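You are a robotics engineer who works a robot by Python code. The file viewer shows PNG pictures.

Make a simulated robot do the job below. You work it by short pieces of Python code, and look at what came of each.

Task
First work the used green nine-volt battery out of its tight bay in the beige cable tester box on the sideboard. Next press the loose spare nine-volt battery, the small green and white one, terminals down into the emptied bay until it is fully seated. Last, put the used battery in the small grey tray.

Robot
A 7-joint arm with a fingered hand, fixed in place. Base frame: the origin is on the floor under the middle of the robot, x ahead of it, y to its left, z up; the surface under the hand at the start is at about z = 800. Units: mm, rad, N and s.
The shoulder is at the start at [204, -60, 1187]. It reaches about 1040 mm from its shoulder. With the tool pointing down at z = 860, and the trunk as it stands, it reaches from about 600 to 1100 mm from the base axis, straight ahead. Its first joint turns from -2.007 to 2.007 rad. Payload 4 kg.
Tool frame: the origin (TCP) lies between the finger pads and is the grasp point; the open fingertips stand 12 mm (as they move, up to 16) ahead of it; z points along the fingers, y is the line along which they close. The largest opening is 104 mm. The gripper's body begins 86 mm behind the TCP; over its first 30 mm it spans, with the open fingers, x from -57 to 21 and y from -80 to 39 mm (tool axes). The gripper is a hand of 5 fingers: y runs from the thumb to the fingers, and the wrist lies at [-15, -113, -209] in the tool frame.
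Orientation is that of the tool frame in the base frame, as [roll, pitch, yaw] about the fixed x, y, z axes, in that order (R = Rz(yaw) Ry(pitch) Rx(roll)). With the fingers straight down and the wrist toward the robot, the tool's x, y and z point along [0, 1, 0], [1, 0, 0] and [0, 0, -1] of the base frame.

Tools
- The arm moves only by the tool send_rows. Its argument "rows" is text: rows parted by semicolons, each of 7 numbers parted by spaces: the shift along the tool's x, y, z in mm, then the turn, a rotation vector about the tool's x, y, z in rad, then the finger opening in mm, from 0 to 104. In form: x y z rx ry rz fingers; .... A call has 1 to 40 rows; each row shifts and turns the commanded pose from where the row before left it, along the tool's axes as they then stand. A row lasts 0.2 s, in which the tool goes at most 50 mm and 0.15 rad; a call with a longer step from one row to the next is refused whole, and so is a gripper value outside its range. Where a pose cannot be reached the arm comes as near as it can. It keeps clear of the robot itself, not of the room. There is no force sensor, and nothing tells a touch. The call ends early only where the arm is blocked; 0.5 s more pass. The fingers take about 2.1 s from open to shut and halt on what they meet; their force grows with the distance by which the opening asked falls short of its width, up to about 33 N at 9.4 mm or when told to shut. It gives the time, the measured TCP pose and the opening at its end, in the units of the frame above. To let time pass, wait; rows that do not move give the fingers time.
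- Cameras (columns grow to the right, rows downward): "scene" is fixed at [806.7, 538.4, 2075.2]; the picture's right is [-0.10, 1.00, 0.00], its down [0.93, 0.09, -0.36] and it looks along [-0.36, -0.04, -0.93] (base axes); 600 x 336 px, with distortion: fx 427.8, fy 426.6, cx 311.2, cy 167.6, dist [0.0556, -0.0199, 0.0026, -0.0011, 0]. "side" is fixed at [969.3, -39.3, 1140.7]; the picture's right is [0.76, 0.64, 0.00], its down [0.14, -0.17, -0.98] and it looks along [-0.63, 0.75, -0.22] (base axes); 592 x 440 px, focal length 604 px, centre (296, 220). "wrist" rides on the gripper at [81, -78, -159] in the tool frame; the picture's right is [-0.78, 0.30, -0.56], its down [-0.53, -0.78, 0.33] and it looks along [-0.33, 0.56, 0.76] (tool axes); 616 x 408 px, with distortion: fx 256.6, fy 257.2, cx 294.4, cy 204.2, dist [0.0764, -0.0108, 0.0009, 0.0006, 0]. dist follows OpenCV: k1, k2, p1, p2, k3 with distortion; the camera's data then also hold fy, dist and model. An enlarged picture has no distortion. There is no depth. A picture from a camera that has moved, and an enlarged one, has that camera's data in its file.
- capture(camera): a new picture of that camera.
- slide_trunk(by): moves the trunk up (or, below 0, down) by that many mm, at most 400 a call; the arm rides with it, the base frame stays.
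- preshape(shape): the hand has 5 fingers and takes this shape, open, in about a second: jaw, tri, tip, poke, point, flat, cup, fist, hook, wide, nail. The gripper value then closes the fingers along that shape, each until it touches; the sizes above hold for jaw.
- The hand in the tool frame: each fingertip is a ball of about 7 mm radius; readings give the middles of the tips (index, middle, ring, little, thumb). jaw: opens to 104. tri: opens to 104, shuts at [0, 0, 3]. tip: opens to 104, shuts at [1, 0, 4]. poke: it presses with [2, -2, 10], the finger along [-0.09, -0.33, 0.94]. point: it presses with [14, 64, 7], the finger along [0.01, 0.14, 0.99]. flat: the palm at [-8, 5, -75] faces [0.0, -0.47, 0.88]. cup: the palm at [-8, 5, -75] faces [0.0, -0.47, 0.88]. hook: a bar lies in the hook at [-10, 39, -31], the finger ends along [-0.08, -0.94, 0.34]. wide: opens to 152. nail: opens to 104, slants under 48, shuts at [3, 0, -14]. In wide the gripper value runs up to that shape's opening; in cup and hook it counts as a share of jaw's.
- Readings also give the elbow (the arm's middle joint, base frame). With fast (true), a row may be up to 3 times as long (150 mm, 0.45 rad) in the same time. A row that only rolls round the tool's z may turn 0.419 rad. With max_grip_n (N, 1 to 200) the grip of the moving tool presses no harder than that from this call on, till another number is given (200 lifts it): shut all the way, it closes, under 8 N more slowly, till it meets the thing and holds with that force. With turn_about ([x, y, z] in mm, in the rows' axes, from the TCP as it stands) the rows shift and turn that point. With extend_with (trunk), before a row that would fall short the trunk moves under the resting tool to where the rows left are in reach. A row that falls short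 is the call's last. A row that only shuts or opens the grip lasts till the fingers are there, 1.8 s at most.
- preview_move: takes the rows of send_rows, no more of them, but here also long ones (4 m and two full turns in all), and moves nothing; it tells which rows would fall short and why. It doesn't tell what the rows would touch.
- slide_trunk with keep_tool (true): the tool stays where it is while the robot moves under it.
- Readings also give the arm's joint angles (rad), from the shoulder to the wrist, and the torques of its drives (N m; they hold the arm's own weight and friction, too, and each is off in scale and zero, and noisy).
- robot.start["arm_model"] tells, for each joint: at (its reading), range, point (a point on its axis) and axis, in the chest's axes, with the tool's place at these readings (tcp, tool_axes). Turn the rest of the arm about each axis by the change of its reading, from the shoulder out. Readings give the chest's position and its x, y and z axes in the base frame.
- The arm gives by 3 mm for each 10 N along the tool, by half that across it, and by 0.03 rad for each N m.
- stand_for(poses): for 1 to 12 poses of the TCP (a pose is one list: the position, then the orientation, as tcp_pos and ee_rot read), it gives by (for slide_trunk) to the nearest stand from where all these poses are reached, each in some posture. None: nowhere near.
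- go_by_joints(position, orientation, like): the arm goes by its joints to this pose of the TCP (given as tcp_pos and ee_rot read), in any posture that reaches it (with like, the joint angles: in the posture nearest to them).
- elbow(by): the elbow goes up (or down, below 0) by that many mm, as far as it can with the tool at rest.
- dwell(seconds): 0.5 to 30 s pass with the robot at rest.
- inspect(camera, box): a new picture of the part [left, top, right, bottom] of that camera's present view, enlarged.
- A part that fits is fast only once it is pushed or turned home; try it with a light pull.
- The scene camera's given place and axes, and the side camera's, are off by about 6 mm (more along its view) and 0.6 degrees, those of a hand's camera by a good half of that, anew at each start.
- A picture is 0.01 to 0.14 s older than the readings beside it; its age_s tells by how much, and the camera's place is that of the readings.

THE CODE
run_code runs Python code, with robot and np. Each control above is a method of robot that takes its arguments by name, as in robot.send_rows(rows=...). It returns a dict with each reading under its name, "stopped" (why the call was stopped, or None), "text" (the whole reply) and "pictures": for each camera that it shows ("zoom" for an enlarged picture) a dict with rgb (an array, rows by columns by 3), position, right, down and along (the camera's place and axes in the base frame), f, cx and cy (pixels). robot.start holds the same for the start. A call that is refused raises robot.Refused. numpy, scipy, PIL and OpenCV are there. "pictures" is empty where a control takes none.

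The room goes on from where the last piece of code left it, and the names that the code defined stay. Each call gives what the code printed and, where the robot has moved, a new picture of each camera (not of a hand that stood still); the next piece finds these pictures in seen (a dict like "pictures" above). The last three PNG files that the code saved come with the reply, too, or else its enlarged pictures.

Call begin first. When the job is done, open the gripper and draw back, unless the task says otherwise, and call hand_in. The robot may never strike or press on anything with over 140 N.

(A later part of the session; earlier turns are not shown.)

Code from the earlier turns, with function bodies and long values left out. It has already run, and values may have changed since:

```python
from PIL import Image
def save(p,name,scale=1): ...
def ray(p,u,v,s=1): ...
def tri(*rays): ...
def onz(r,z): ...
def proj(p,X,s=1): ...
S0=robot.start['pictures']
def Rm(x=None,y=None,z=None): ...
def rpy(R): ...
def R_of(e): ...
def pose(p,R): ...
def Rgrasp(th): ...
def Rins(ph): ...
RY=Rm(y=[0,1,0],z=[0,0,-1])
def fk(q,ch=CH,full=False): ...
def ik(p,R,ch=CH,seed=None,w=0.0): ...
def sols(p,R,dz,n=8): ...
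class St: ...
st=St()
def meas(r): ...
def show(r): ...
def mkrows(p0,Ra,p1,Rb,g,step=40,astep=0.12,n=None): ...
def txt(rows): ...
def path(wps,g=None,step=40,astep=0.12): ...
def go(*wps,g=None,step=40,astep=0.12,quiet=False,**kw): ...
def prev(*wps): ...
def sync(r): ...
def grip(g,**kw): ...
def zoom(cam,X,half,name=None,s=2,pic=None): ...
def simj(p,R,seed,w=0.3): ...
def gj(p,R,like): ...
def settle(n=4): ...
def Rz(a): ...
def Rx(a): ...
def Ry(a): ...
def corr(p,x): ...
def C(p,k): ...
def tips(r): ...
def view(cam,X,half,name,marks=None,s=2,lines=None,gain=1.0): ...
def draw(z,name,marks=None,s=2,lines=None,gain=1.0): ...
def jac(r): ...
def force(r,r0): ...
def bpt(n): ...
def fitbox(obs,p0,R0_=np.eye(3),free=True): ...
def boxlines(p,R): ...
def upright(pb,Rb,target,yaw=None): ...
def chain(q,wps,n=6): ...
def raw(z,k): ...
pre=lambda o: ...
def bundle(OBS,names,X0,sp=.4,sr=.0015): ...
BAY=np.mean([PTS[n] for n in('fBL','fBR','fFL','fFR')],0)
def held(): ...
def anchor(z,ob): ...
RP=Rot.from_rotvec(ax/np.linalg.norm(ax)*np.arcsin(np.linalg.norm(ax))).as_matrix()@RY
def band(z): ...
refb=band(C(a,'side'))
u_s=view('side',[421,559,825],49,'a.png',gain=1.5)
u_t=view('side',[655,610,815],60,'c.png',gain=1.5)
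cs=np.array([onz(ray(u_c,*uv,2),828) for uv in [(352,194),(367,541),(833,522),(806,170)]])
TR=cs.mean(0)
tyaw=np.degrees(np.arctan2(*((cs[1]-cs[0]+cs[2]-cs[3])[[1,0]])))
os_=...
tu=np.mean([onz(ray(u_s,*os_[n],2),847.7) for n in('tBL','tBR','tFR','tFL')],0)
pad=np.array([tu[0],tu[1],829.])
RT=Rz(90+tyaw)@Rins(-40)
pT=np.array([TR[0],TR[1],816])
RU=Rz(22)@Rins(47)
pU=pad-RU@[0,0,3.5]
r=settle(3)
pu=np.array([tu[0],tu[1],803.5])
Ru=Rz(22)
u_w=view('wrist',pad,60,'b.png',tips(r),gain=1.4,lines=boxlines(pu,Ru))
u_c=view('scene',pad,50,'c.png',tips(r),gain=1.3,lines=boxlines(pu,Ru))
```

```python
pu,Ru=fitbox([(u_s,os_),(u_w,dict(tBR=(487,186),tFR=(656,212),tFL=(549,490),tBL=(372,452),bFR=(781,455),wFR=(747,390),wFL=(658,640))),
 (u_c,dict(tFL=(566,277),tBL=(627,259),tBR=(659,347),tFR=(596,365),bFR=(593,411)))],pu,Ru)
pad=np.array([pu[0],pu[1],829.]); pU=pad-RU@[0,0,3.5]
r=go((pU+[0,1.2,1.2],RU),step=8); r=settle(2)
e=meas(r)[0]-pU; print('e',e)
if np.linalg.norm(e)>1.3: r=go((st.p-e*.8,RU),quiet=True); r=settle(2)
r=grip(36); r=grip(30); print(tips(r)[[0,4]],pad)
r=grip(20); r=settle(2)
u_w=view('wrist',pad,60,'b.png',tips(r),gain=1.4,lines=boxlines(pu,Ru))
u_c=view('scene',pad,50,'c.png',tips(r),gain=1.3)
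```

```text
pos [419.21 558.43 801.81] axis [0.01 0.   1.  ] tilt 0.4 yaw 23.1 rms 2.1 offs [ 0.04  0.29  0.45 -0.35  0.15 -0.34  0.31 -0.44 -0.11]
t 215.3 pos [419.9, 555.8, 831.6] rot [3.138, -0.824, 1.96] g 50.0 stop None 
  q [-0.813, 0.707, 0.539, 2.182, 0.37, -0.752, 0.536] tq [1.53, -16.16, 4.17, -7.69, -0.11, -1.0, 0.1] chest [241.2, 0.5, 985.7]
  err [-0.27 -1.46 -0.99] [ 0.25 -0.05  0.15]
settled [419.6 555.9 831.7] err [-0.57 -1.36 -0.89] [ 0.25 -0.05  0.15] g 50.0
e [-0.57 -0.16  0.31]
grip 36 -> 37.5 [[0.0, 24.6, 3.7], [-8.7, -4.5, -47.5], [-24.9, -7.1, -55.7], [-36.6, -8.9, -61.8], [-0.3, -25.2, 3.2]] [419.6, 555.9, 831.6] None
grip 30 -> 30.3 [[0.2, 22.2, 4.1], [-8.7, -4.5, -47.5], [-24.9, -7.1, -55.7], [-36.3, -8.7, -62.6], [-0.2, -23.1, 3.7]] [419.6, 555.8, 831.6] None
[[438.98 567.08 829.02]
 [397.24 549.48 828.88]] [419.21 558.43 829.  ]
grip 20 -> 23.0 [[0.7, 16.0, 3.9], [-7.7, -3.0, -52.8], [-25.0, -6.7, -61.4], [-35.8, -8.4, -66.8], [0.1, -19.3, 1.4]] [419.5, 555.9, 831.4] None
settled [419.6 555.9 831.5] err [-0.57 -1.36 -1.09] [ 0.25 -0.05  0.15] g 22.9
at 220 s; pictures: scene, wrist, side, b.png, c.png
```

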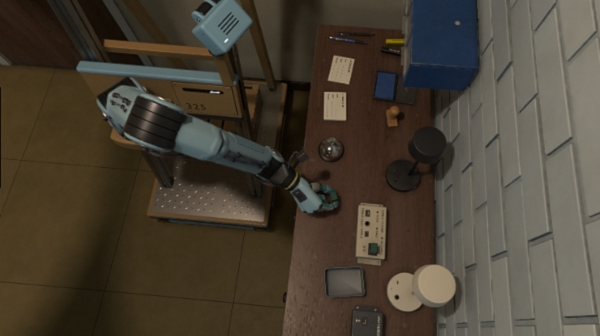

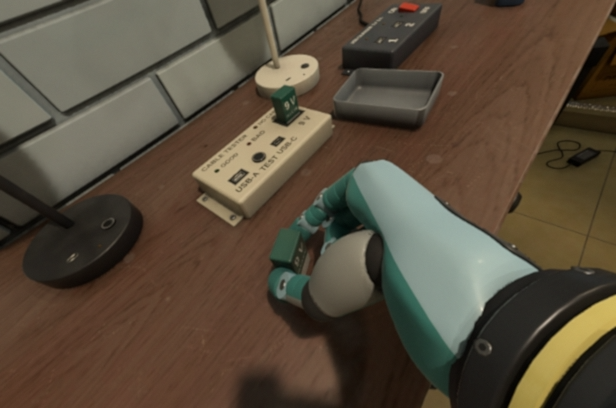

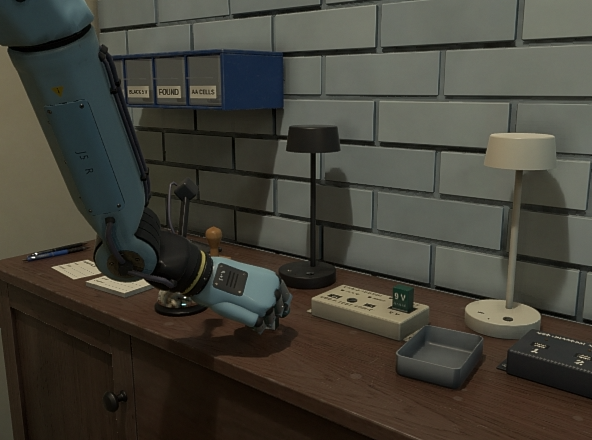

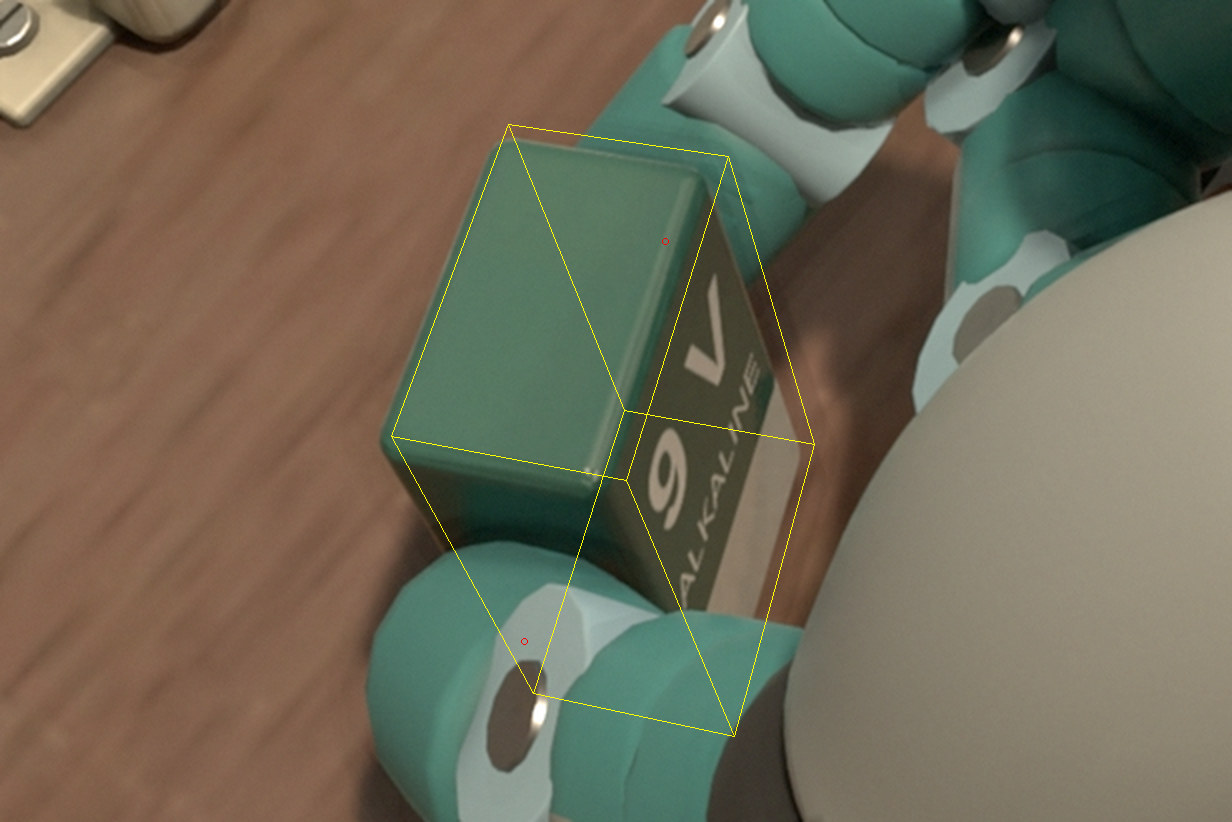

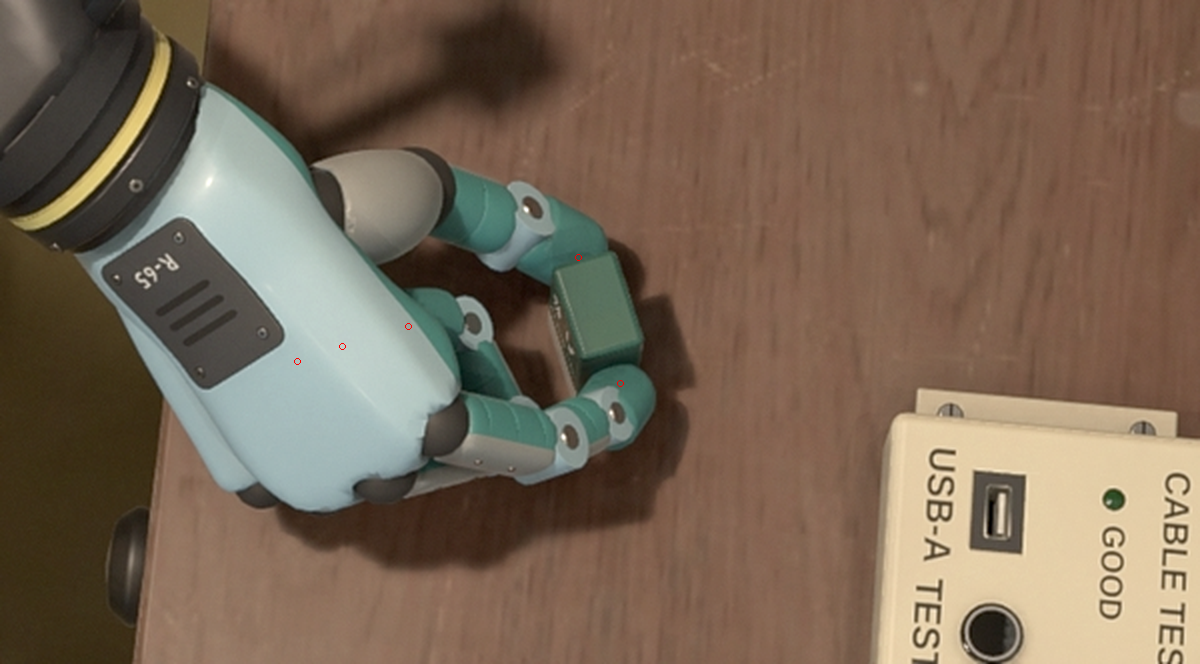

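```python
P,R=meas(st.last); inh=(R.T@(pu+[0,0,1]-P),R.T@Ru)
r=go((st.p+[0,0,25],None),step=6,quiet=True)
r=go(([470,545,875],RU),([560,550,885],Rz(55)@Rins(5)),step=12,astep=.07)
RT=Rz(90+tyaw)@Rins(-42)
r=go(([655,600,865],RT),step=12,astep=.07); r=settle(3); print(held(),r['fingertips'])
P,R=meas(r)
u_s=view('side',P+[0,0,-15],70,'a.png',gain=1.5,lines=boxlines(*held()))
u_w=view('wrist',P,60,'b.png',gain=1.4,lines=boxlines(*held()))
u_c=view('scene',P,50,'c.png',gain=1.3,lines=boxlines(*held()))
```

```text
t 226.1 pos [560.8, 547.8, 883.2] rot [3.14, -0.084, 2.531] g 23.4 stop None 
  q [-1.07, 0.581, -0.021, 1.737, 0.117, 0.173, 0.017] tq [1.67, -17.64, 1.19, -12.4, 0.17, -0.91, 0.04] chest [241.3, 0.6, 985.7]
  err [ 0.8 -2.2 -1.8] [-0.03 -0.21  0.01]
t 229.8 pos [654.0, 599.5, 864.7] rot [3.14, 0.73, -3.01] g 23.4 stop None 
  q [-1.237, 0.761, -0.269, 1.623, -0.361, -0.168, -0.438] tq [1.4, -19.52, -1.36, -12.29, 0.27, -1.24, 0.08] chest [241.3, 0.7, 985.7]
  err [-1.  -0.5 -0.3] [ 0.04  0.18 -0.17]
settled [654.  599.5 864.7] err [-1.  -0.5 -0.3] [-0.04  0.11 -0.08] g 23.4
(array([682.32, 603.85, 861.76]), array([[-0.13, -0.02, -0.99],
       [ 0.99, -0.02, -0.13],
       [-0.02, -1.  ,  0.02]])) [[-0.5, 17.0, 3.8], [-7.8, -3.0, -58.2], [-24.8, -4.2, -65.5], [-37.5, -5.6, -69.8], [0.5, -19.2, 1.6]]
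at 231 s; pictures: scene, wrist, side, a.png, b.png, c.png
```

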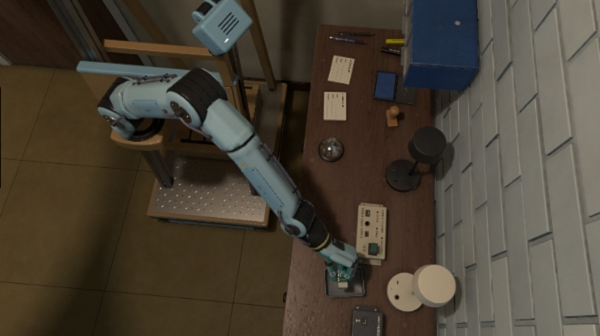

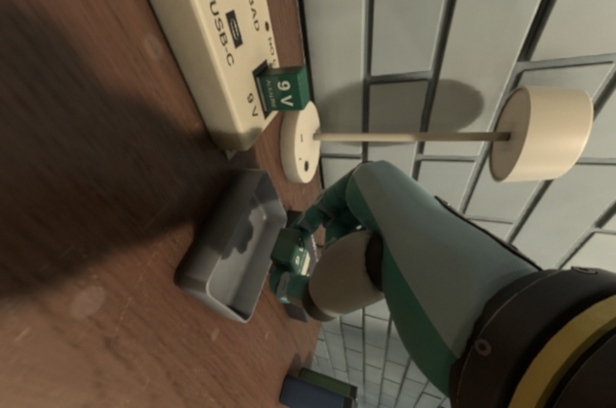

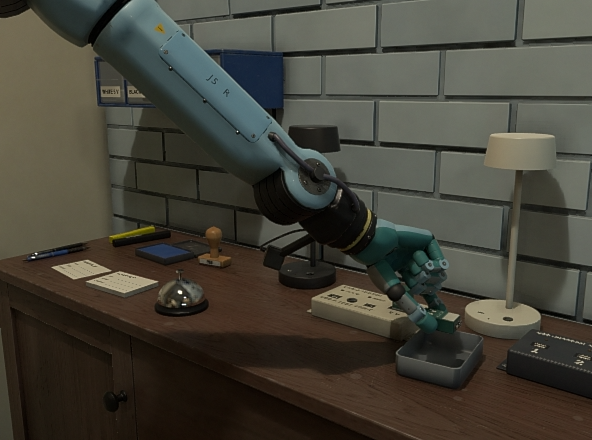

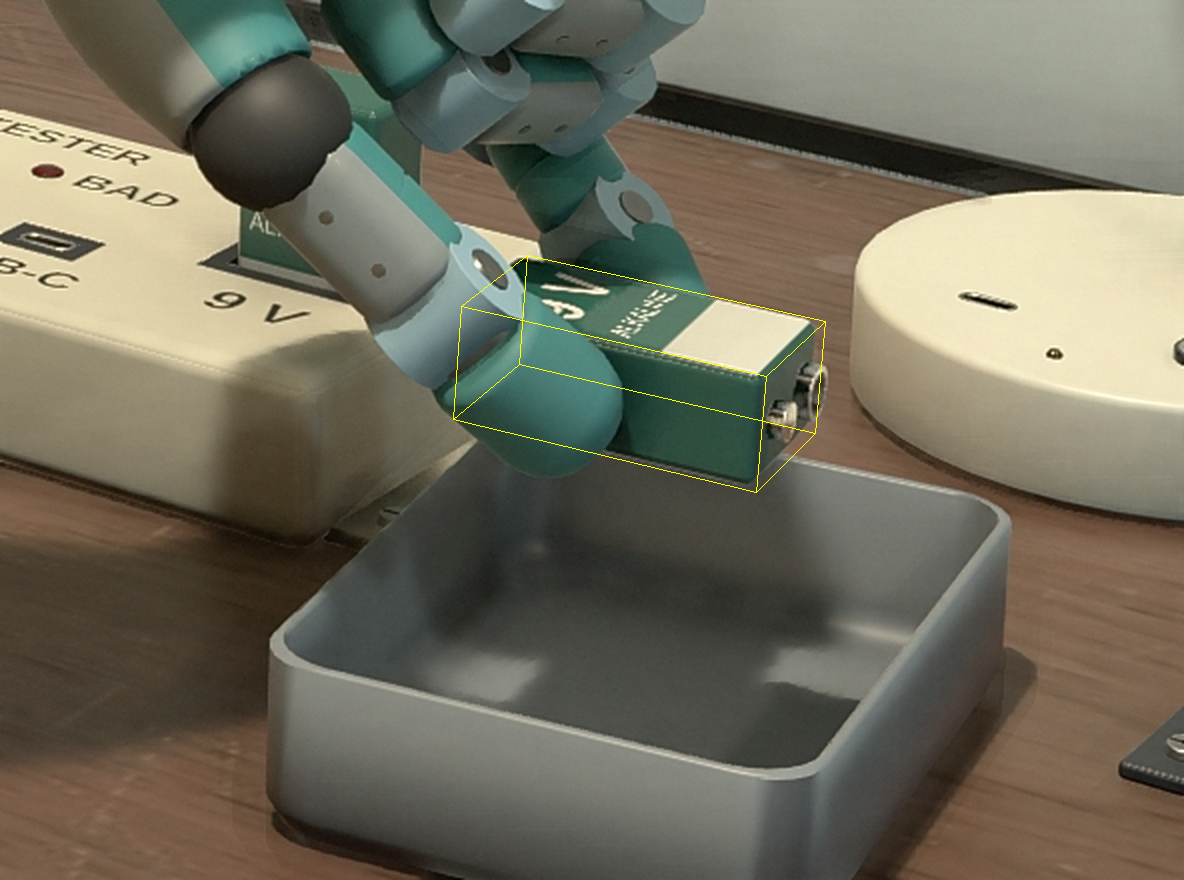

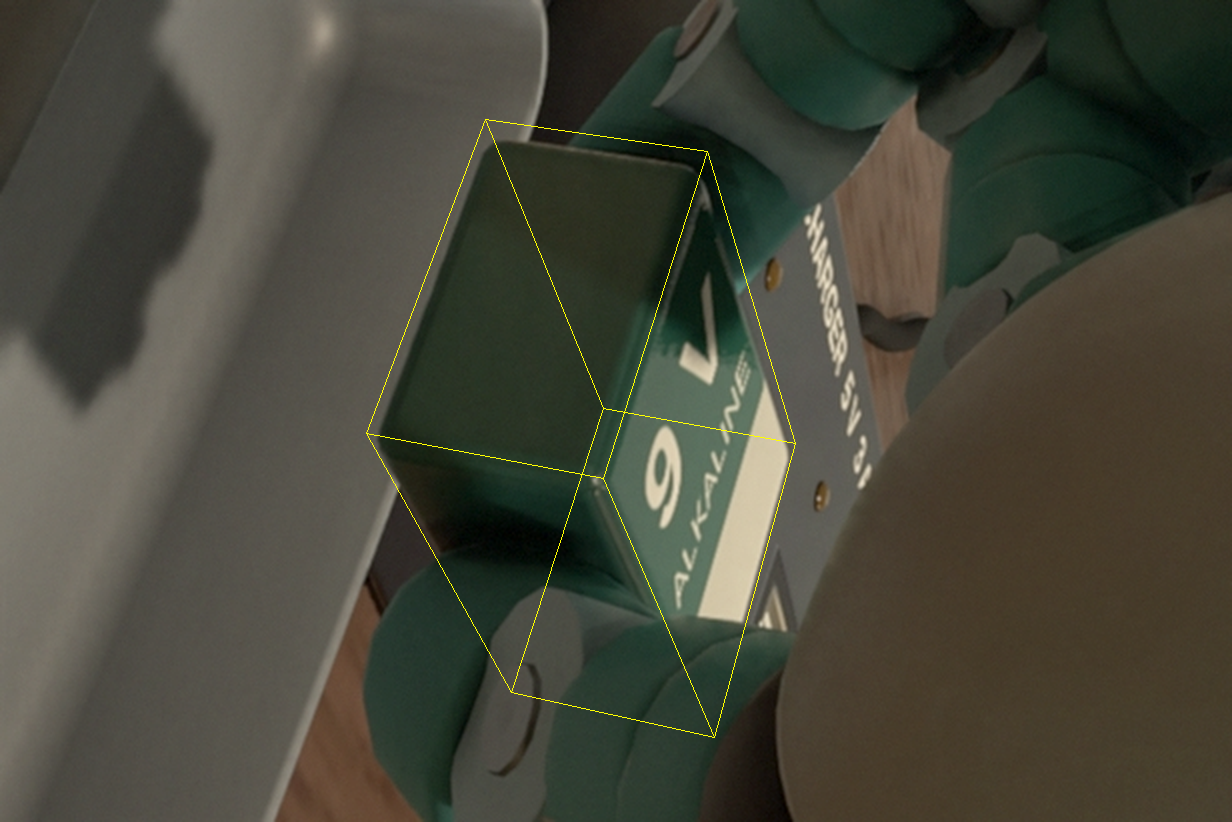

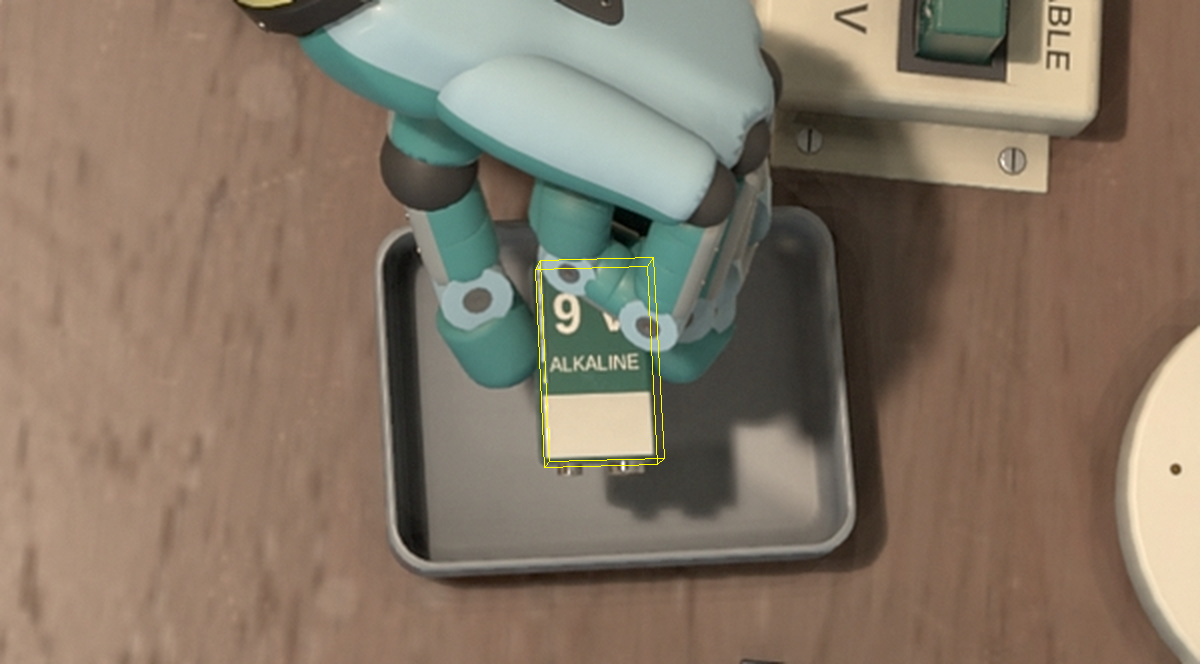

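```python
RT=Rz(90+tyaw)@Rins(-38)
pT=TR+Rz(tyaw)@[-1.5,0,0]+[0,0.8,0]
r=go(([pT[0],pT[1],850],RT),step=8,astep=.05,quiet=True)
r=go(([pT[0],pT[1],824],RT),step=5); base=settle(2); r=base; print(held()[0],tips(r)[[0,4]])
P,R=meas(r)
u_s=view('side',P+[0,0,5],70,'a.png',gain=1.5)
u_c=view('scene',P,50,'c.png',gain=1.3)
```

```text
t 233.2 pos [658.8, 605.1, 823.3] rot [-3.141, 0.666, -3.009] g 22.9 stop None 
  q [-1.147, 0.827, -0.162, 1.569, -0.398, -0.155, -0.421] tq [1.19, -21.16, -1.09, -11.77, 0.37, -1.04, 0.09] chest [241.3, 0.8, 985.7]
  err [-1.78 -2.12 -0.7 ] [-0.01 -0.16 -0.19]
settled [658.9 604.9 822.9] err [-1.68 -2.32 -1.1 ] [-0.09 -0.17 -0.21] g 22.6
[686.98 609.15 818.1 ] [[659.38 622.11 820.19]
 [662.02 585.94 821.37]]
at 234 s; pictures: scene, wrist, side, a.png, c.png
```

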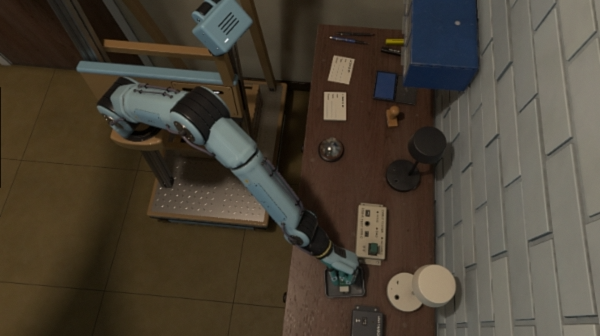

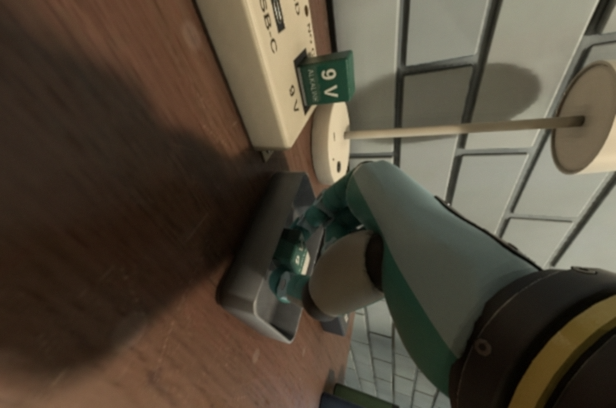

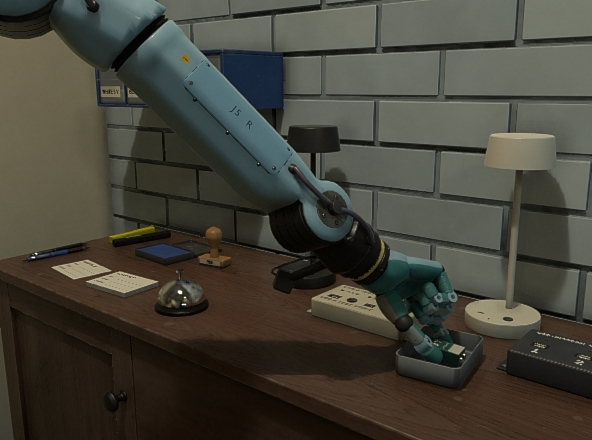

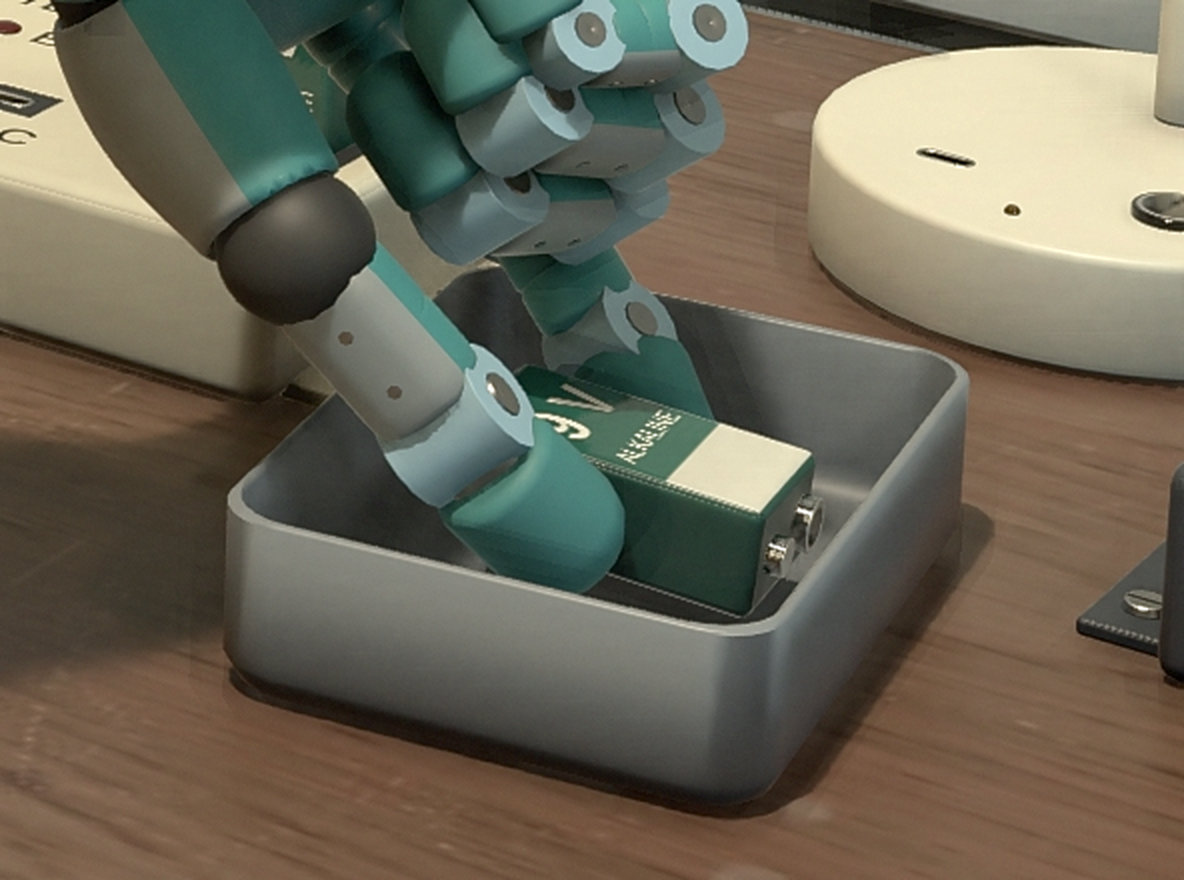

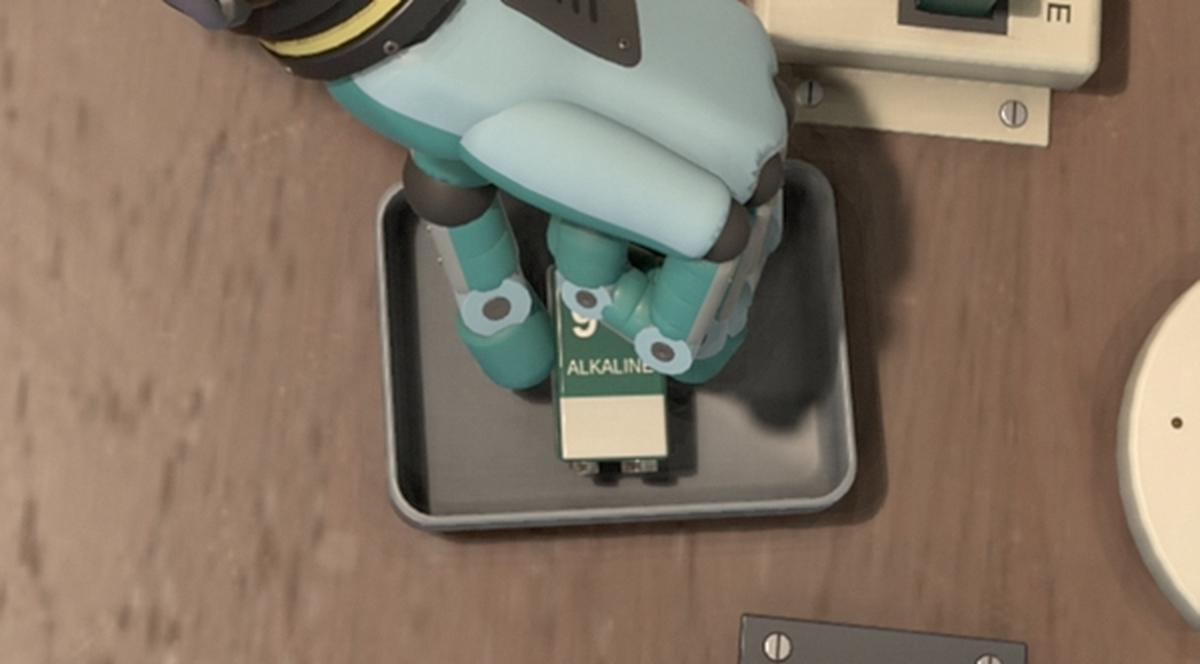

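```python
for i in range(8):
    r=go((st.p+[0,0,-1.5],None),quiet=True); F=force(r,base); e=meas(r)[0]-st.p; print(meas(r)[0],e,F)
    if (F[2]<-2.5 and e[2]>0.8) or e[2]>2: break
u_s=view('side',P+[0,0,5],70,'a.png',gain=1.5)
```

```text
[659.5 607.1 822.3] [-1.08 -0.12 -0.2 ] [ 1.68  1.96 -1.29]
[659.7 606.5 820.8] [-0.88 -0.72 -0.2 ] [ 0.97  1.   -0.6 ]
[660.1 606.2 819.4] [-0.48 -1.02 -0.1 ] [ 1.34  1.67 -1.08]
[659.1 606.2 817.7] [-1.48 -1.02 -0.3 ] [ 0.84  1.23 -1.01]
[660.8 606.2 816.8] [ 0.22 -1.02  0.3 ] [ 0.86  0.66 -0.77]
[660.5 606.4 815.8] [-0.08 -0.82  0.8 ] [ 0.04 -0.92 -2.46]
[660.4 606.4 815.8] [-0.18 -0.82  2.3 ] [-0.77 -1.31 -3.37]
at 239 s; pictures: scene, wrist, side, a.png
```

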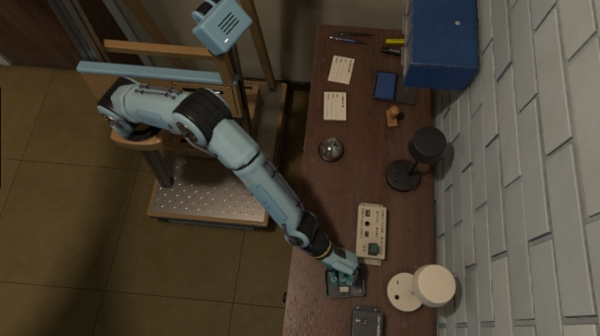

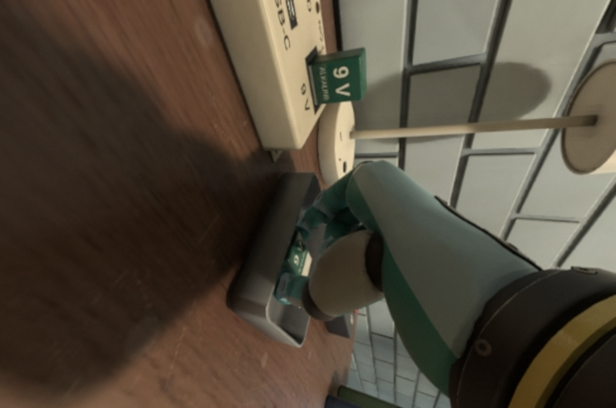

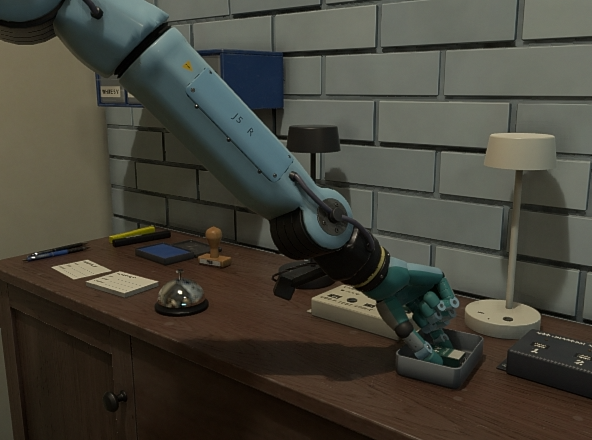

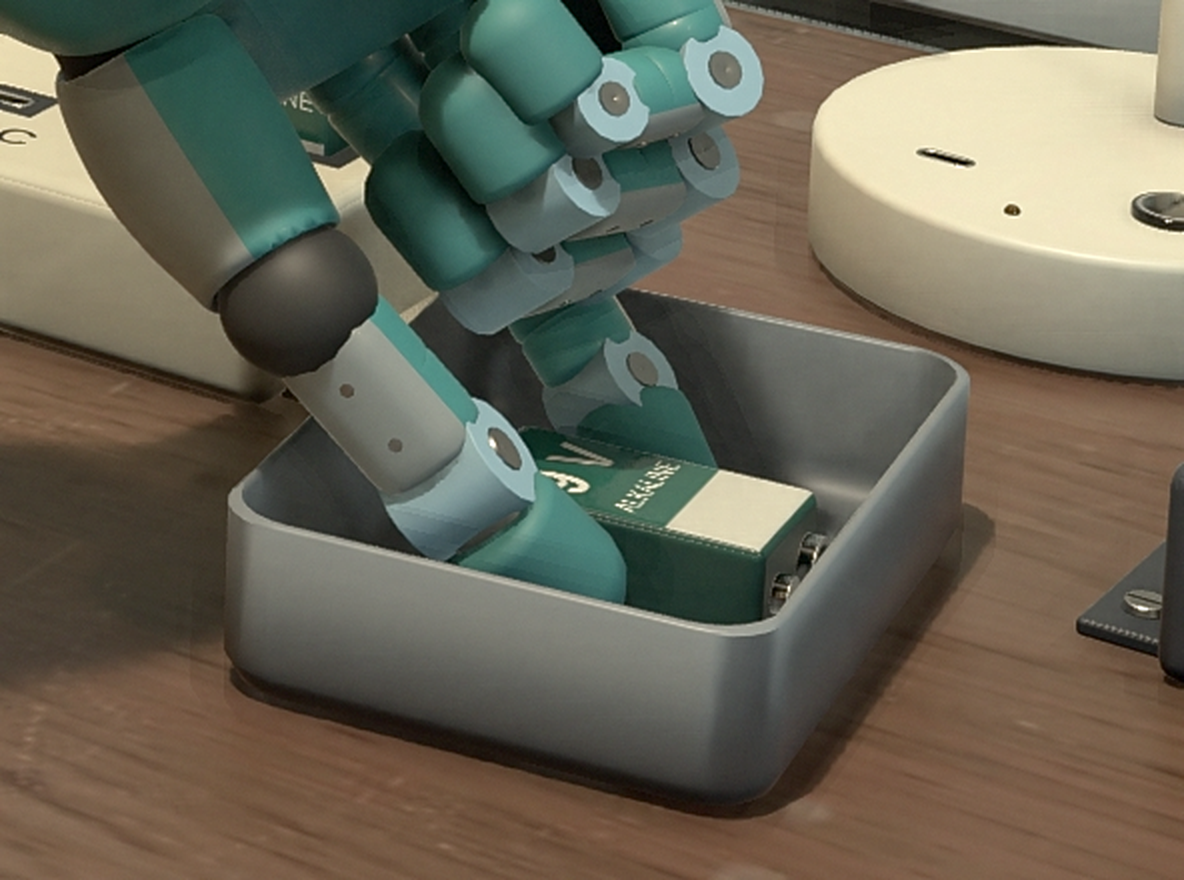

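```python
r=go((st.p+[0,0,3],None),quiet=True)
for g in (27,32,38): r=grip(g)
r=go((st.p+[0,0,30],None),step=5,quiet=True)
r=go((st.p+[0,0,50],None),step=12)
u_s=view('side',[660,606,828],70,'a.png',gain=1.5)
```

```text
grip 27 -> 29.0 [[-0.4, 21.0, 4.2], [-8.6, -4.5, -49.2], [-24.9, -6.4, -56.6], [-36.7, -7.4, -63.8], [-0.3, -21.7, 3.3]] [660.2, 605.9, 816.2] None
grip 32 -> 32.9 [[0.2, 23.8, 4.1], [-8.3, -3.8, -48.0], [-24.5, -7.7, -56.3], [-36.8, -8.1, -61.9], [-0.2, -23.6, 2.9]] [660.2, 605.9, 816.2] None
grip 38 -> 38.4 [[1.1, 25.5, 3.4], [-7.9, -4.3, -47.0], [-24.5, -7.7, -56.3], [-36.8, -8.1, -61.9], [0.2, -27.4, 2.7]] [660.2, 605.9, 816.2] None
t 245.1 pos [660.1, 606.3, 897.1] rot [-3.139, 0.666, -3.006] g 38.8 stop None 
  q [-1.07, 0.716, -0.049, 1.548, -0.449, -0.016, -0.435] tq [1.45, -20.42, 0.54, -12.89, 0.29, -0.91, 0.11] chest [241.3, 0.7, 985.7]
  err [-0.48 -0.92  0.6 ] [-0.09 -0.17 -0.09]
at 245 s; pictures: scene, wrist, side, a.png
```

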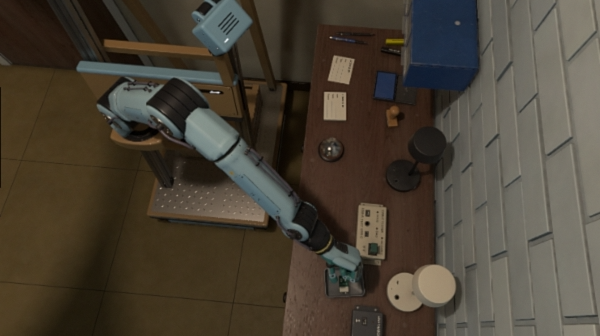

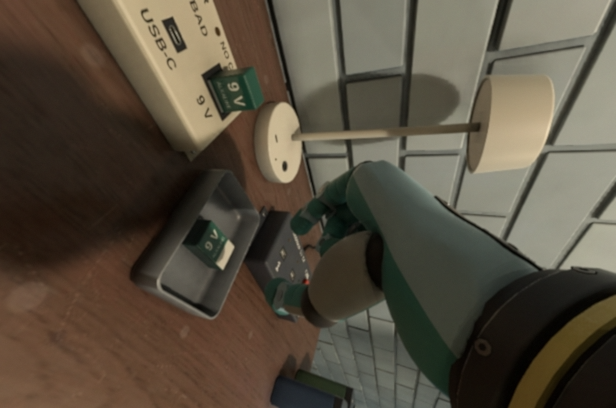

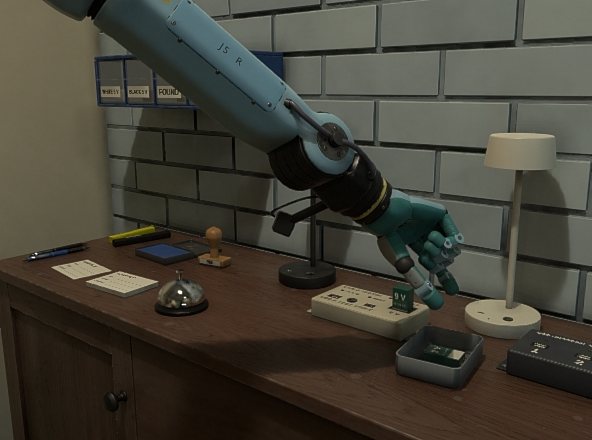

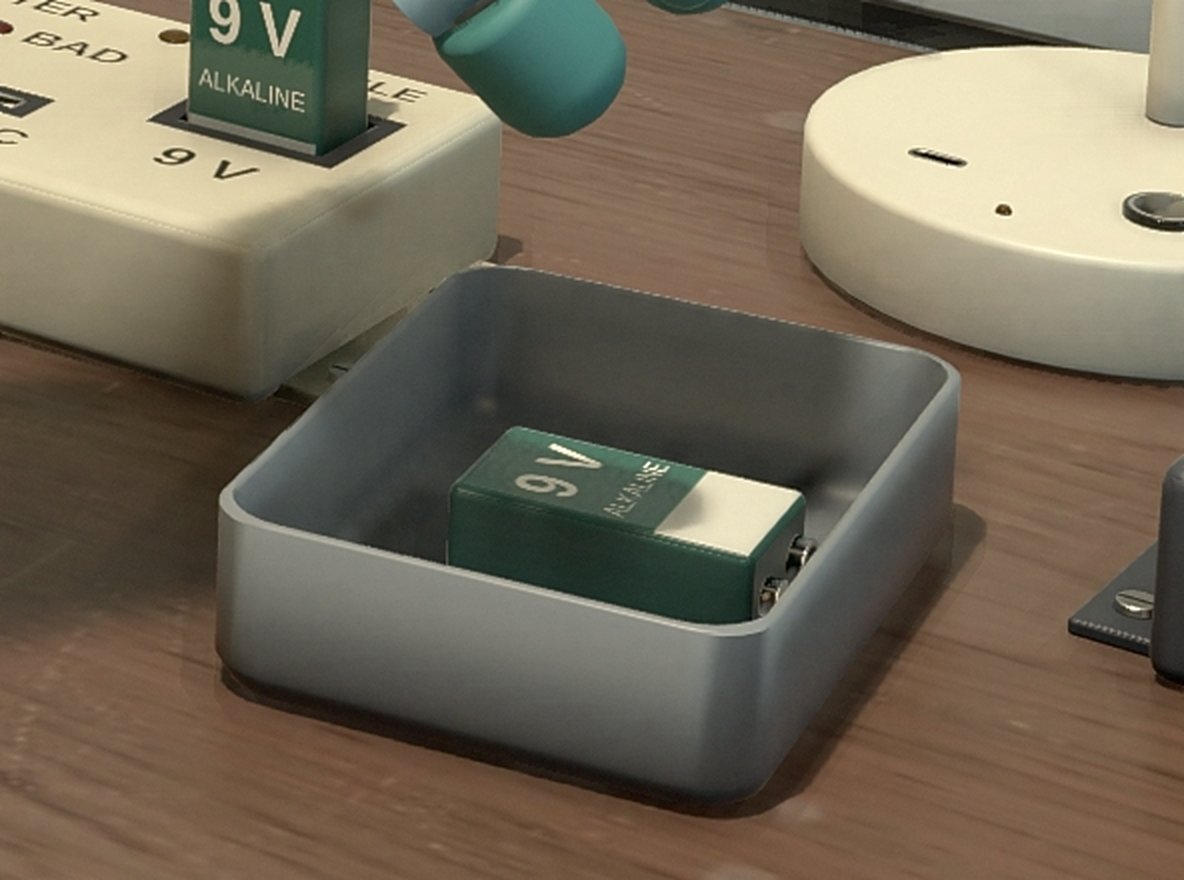

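```python
r=go(([620,540,970],RT),([540,400,1020],Rz(-20)@RY),step=25,astep=.1,g=104)
r=robot.dwell(seconds=2); show(r)
g_s=view('side',BAY+[0,0,15],49,'a.png',gain=1.5); print('band vs old battery',band(g_s)-refb)
d2=robot.inspect(camera='scene',box=[270,100,490,330])['pictures']['zoom']; save(d2,'b.png',2)
n=robot.capture(camera='side')['pictures']['side']
Image.fromarray(np.hstack([S0['side']['rgb'],n['rgb']])).save('c.png')
```

```text
t 248.4 pos [538.2, 397.9, 1020.2] rot [3.14, 0.004, 2.793] g 99.2 stop None 
  q [-0.391, 0.175, 0.574, 1.993, 0.216, 0.386, -0.473] tq [2.13, -9.76, 1.67, -13.69, 0.43, -0.79, 0.18] chest [241.2, 0.2, 985.7]
  err [-1.8 -2.1  0.2] [ 0.01 -0.25  0.03]
t 250.4 pos [538.5, 397.9, 1020.3] rot [3.14, 0.004, 2.793] g 99.2 stop None 
  q [-0.391, 0.175, 0.572, 1.991, 0.215, 0.386, -0.471] tq [1.31, -9.76, 1.75, -12.88, 0.3, -0.8, 0.11] chest [241.2, 0.2, 985.7]
band vs old battery [ 0.    0.   -0.05]
at 250 s; pictures: scene, wrist, side, a.png, b.png, c.png
```

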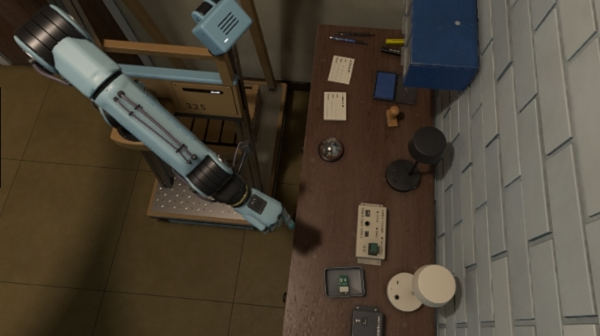

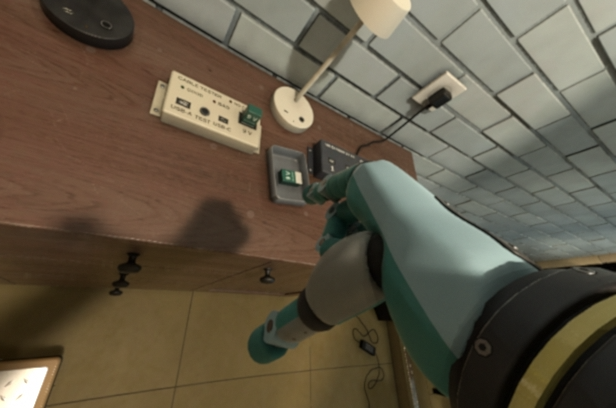

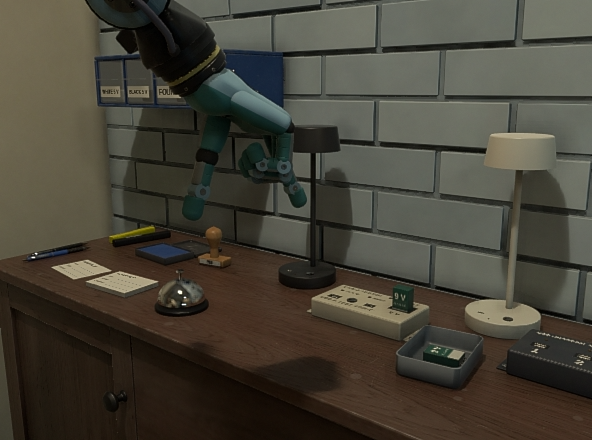

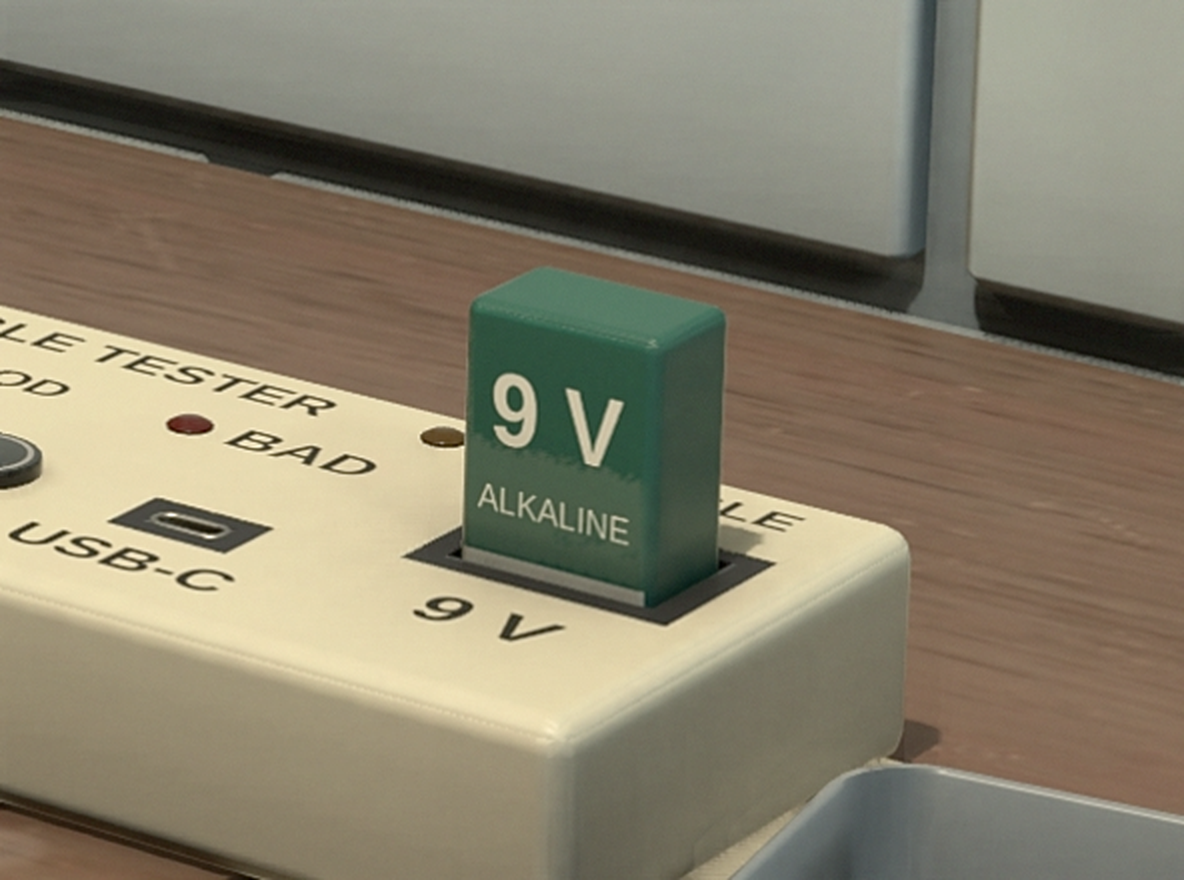

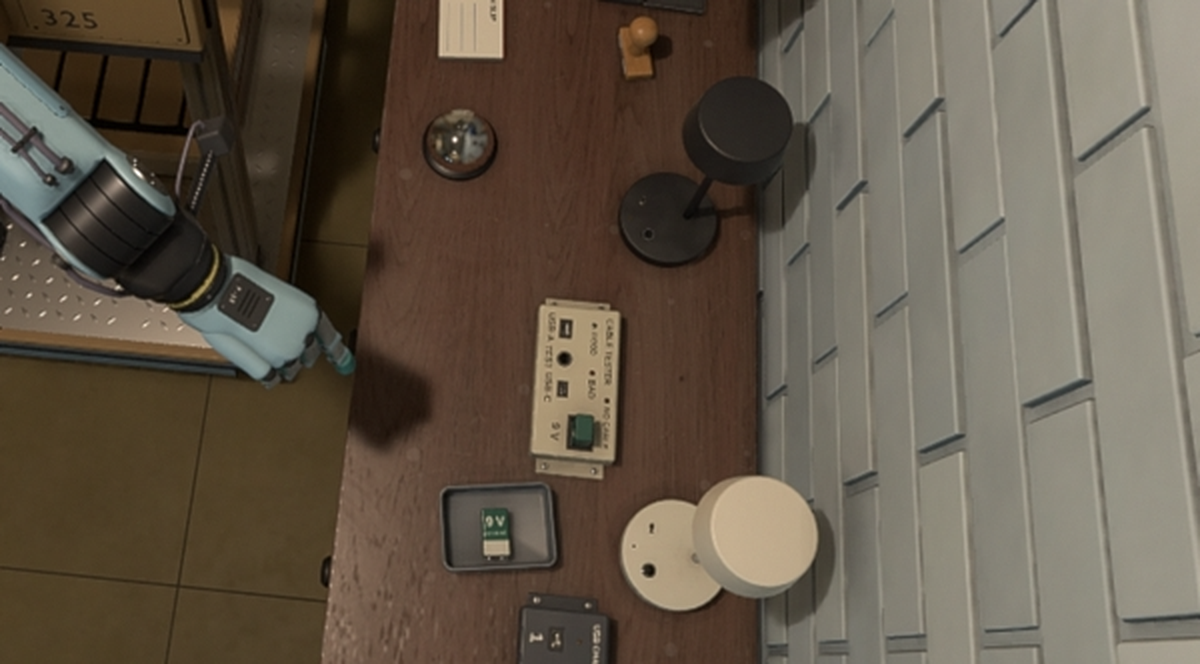

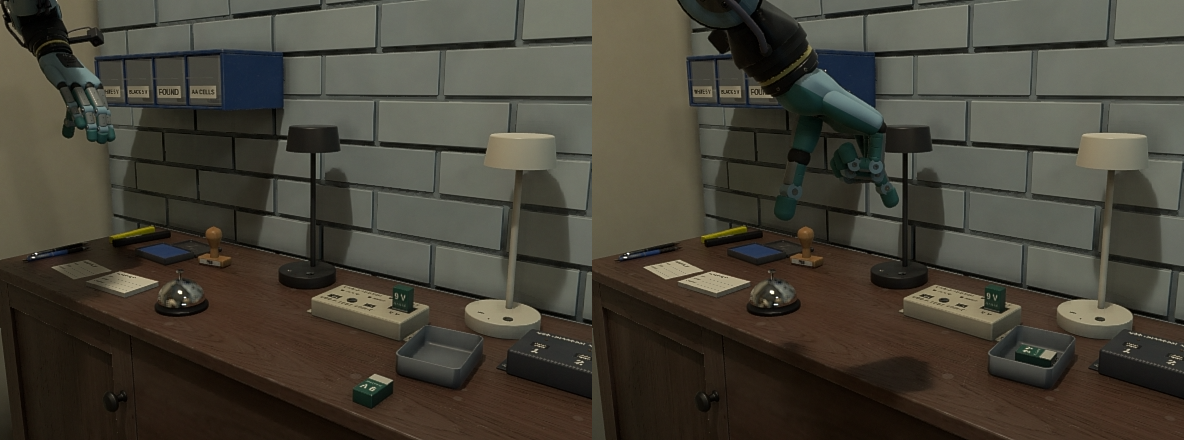

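Request:
hand_in()

```text
Handed in.
```

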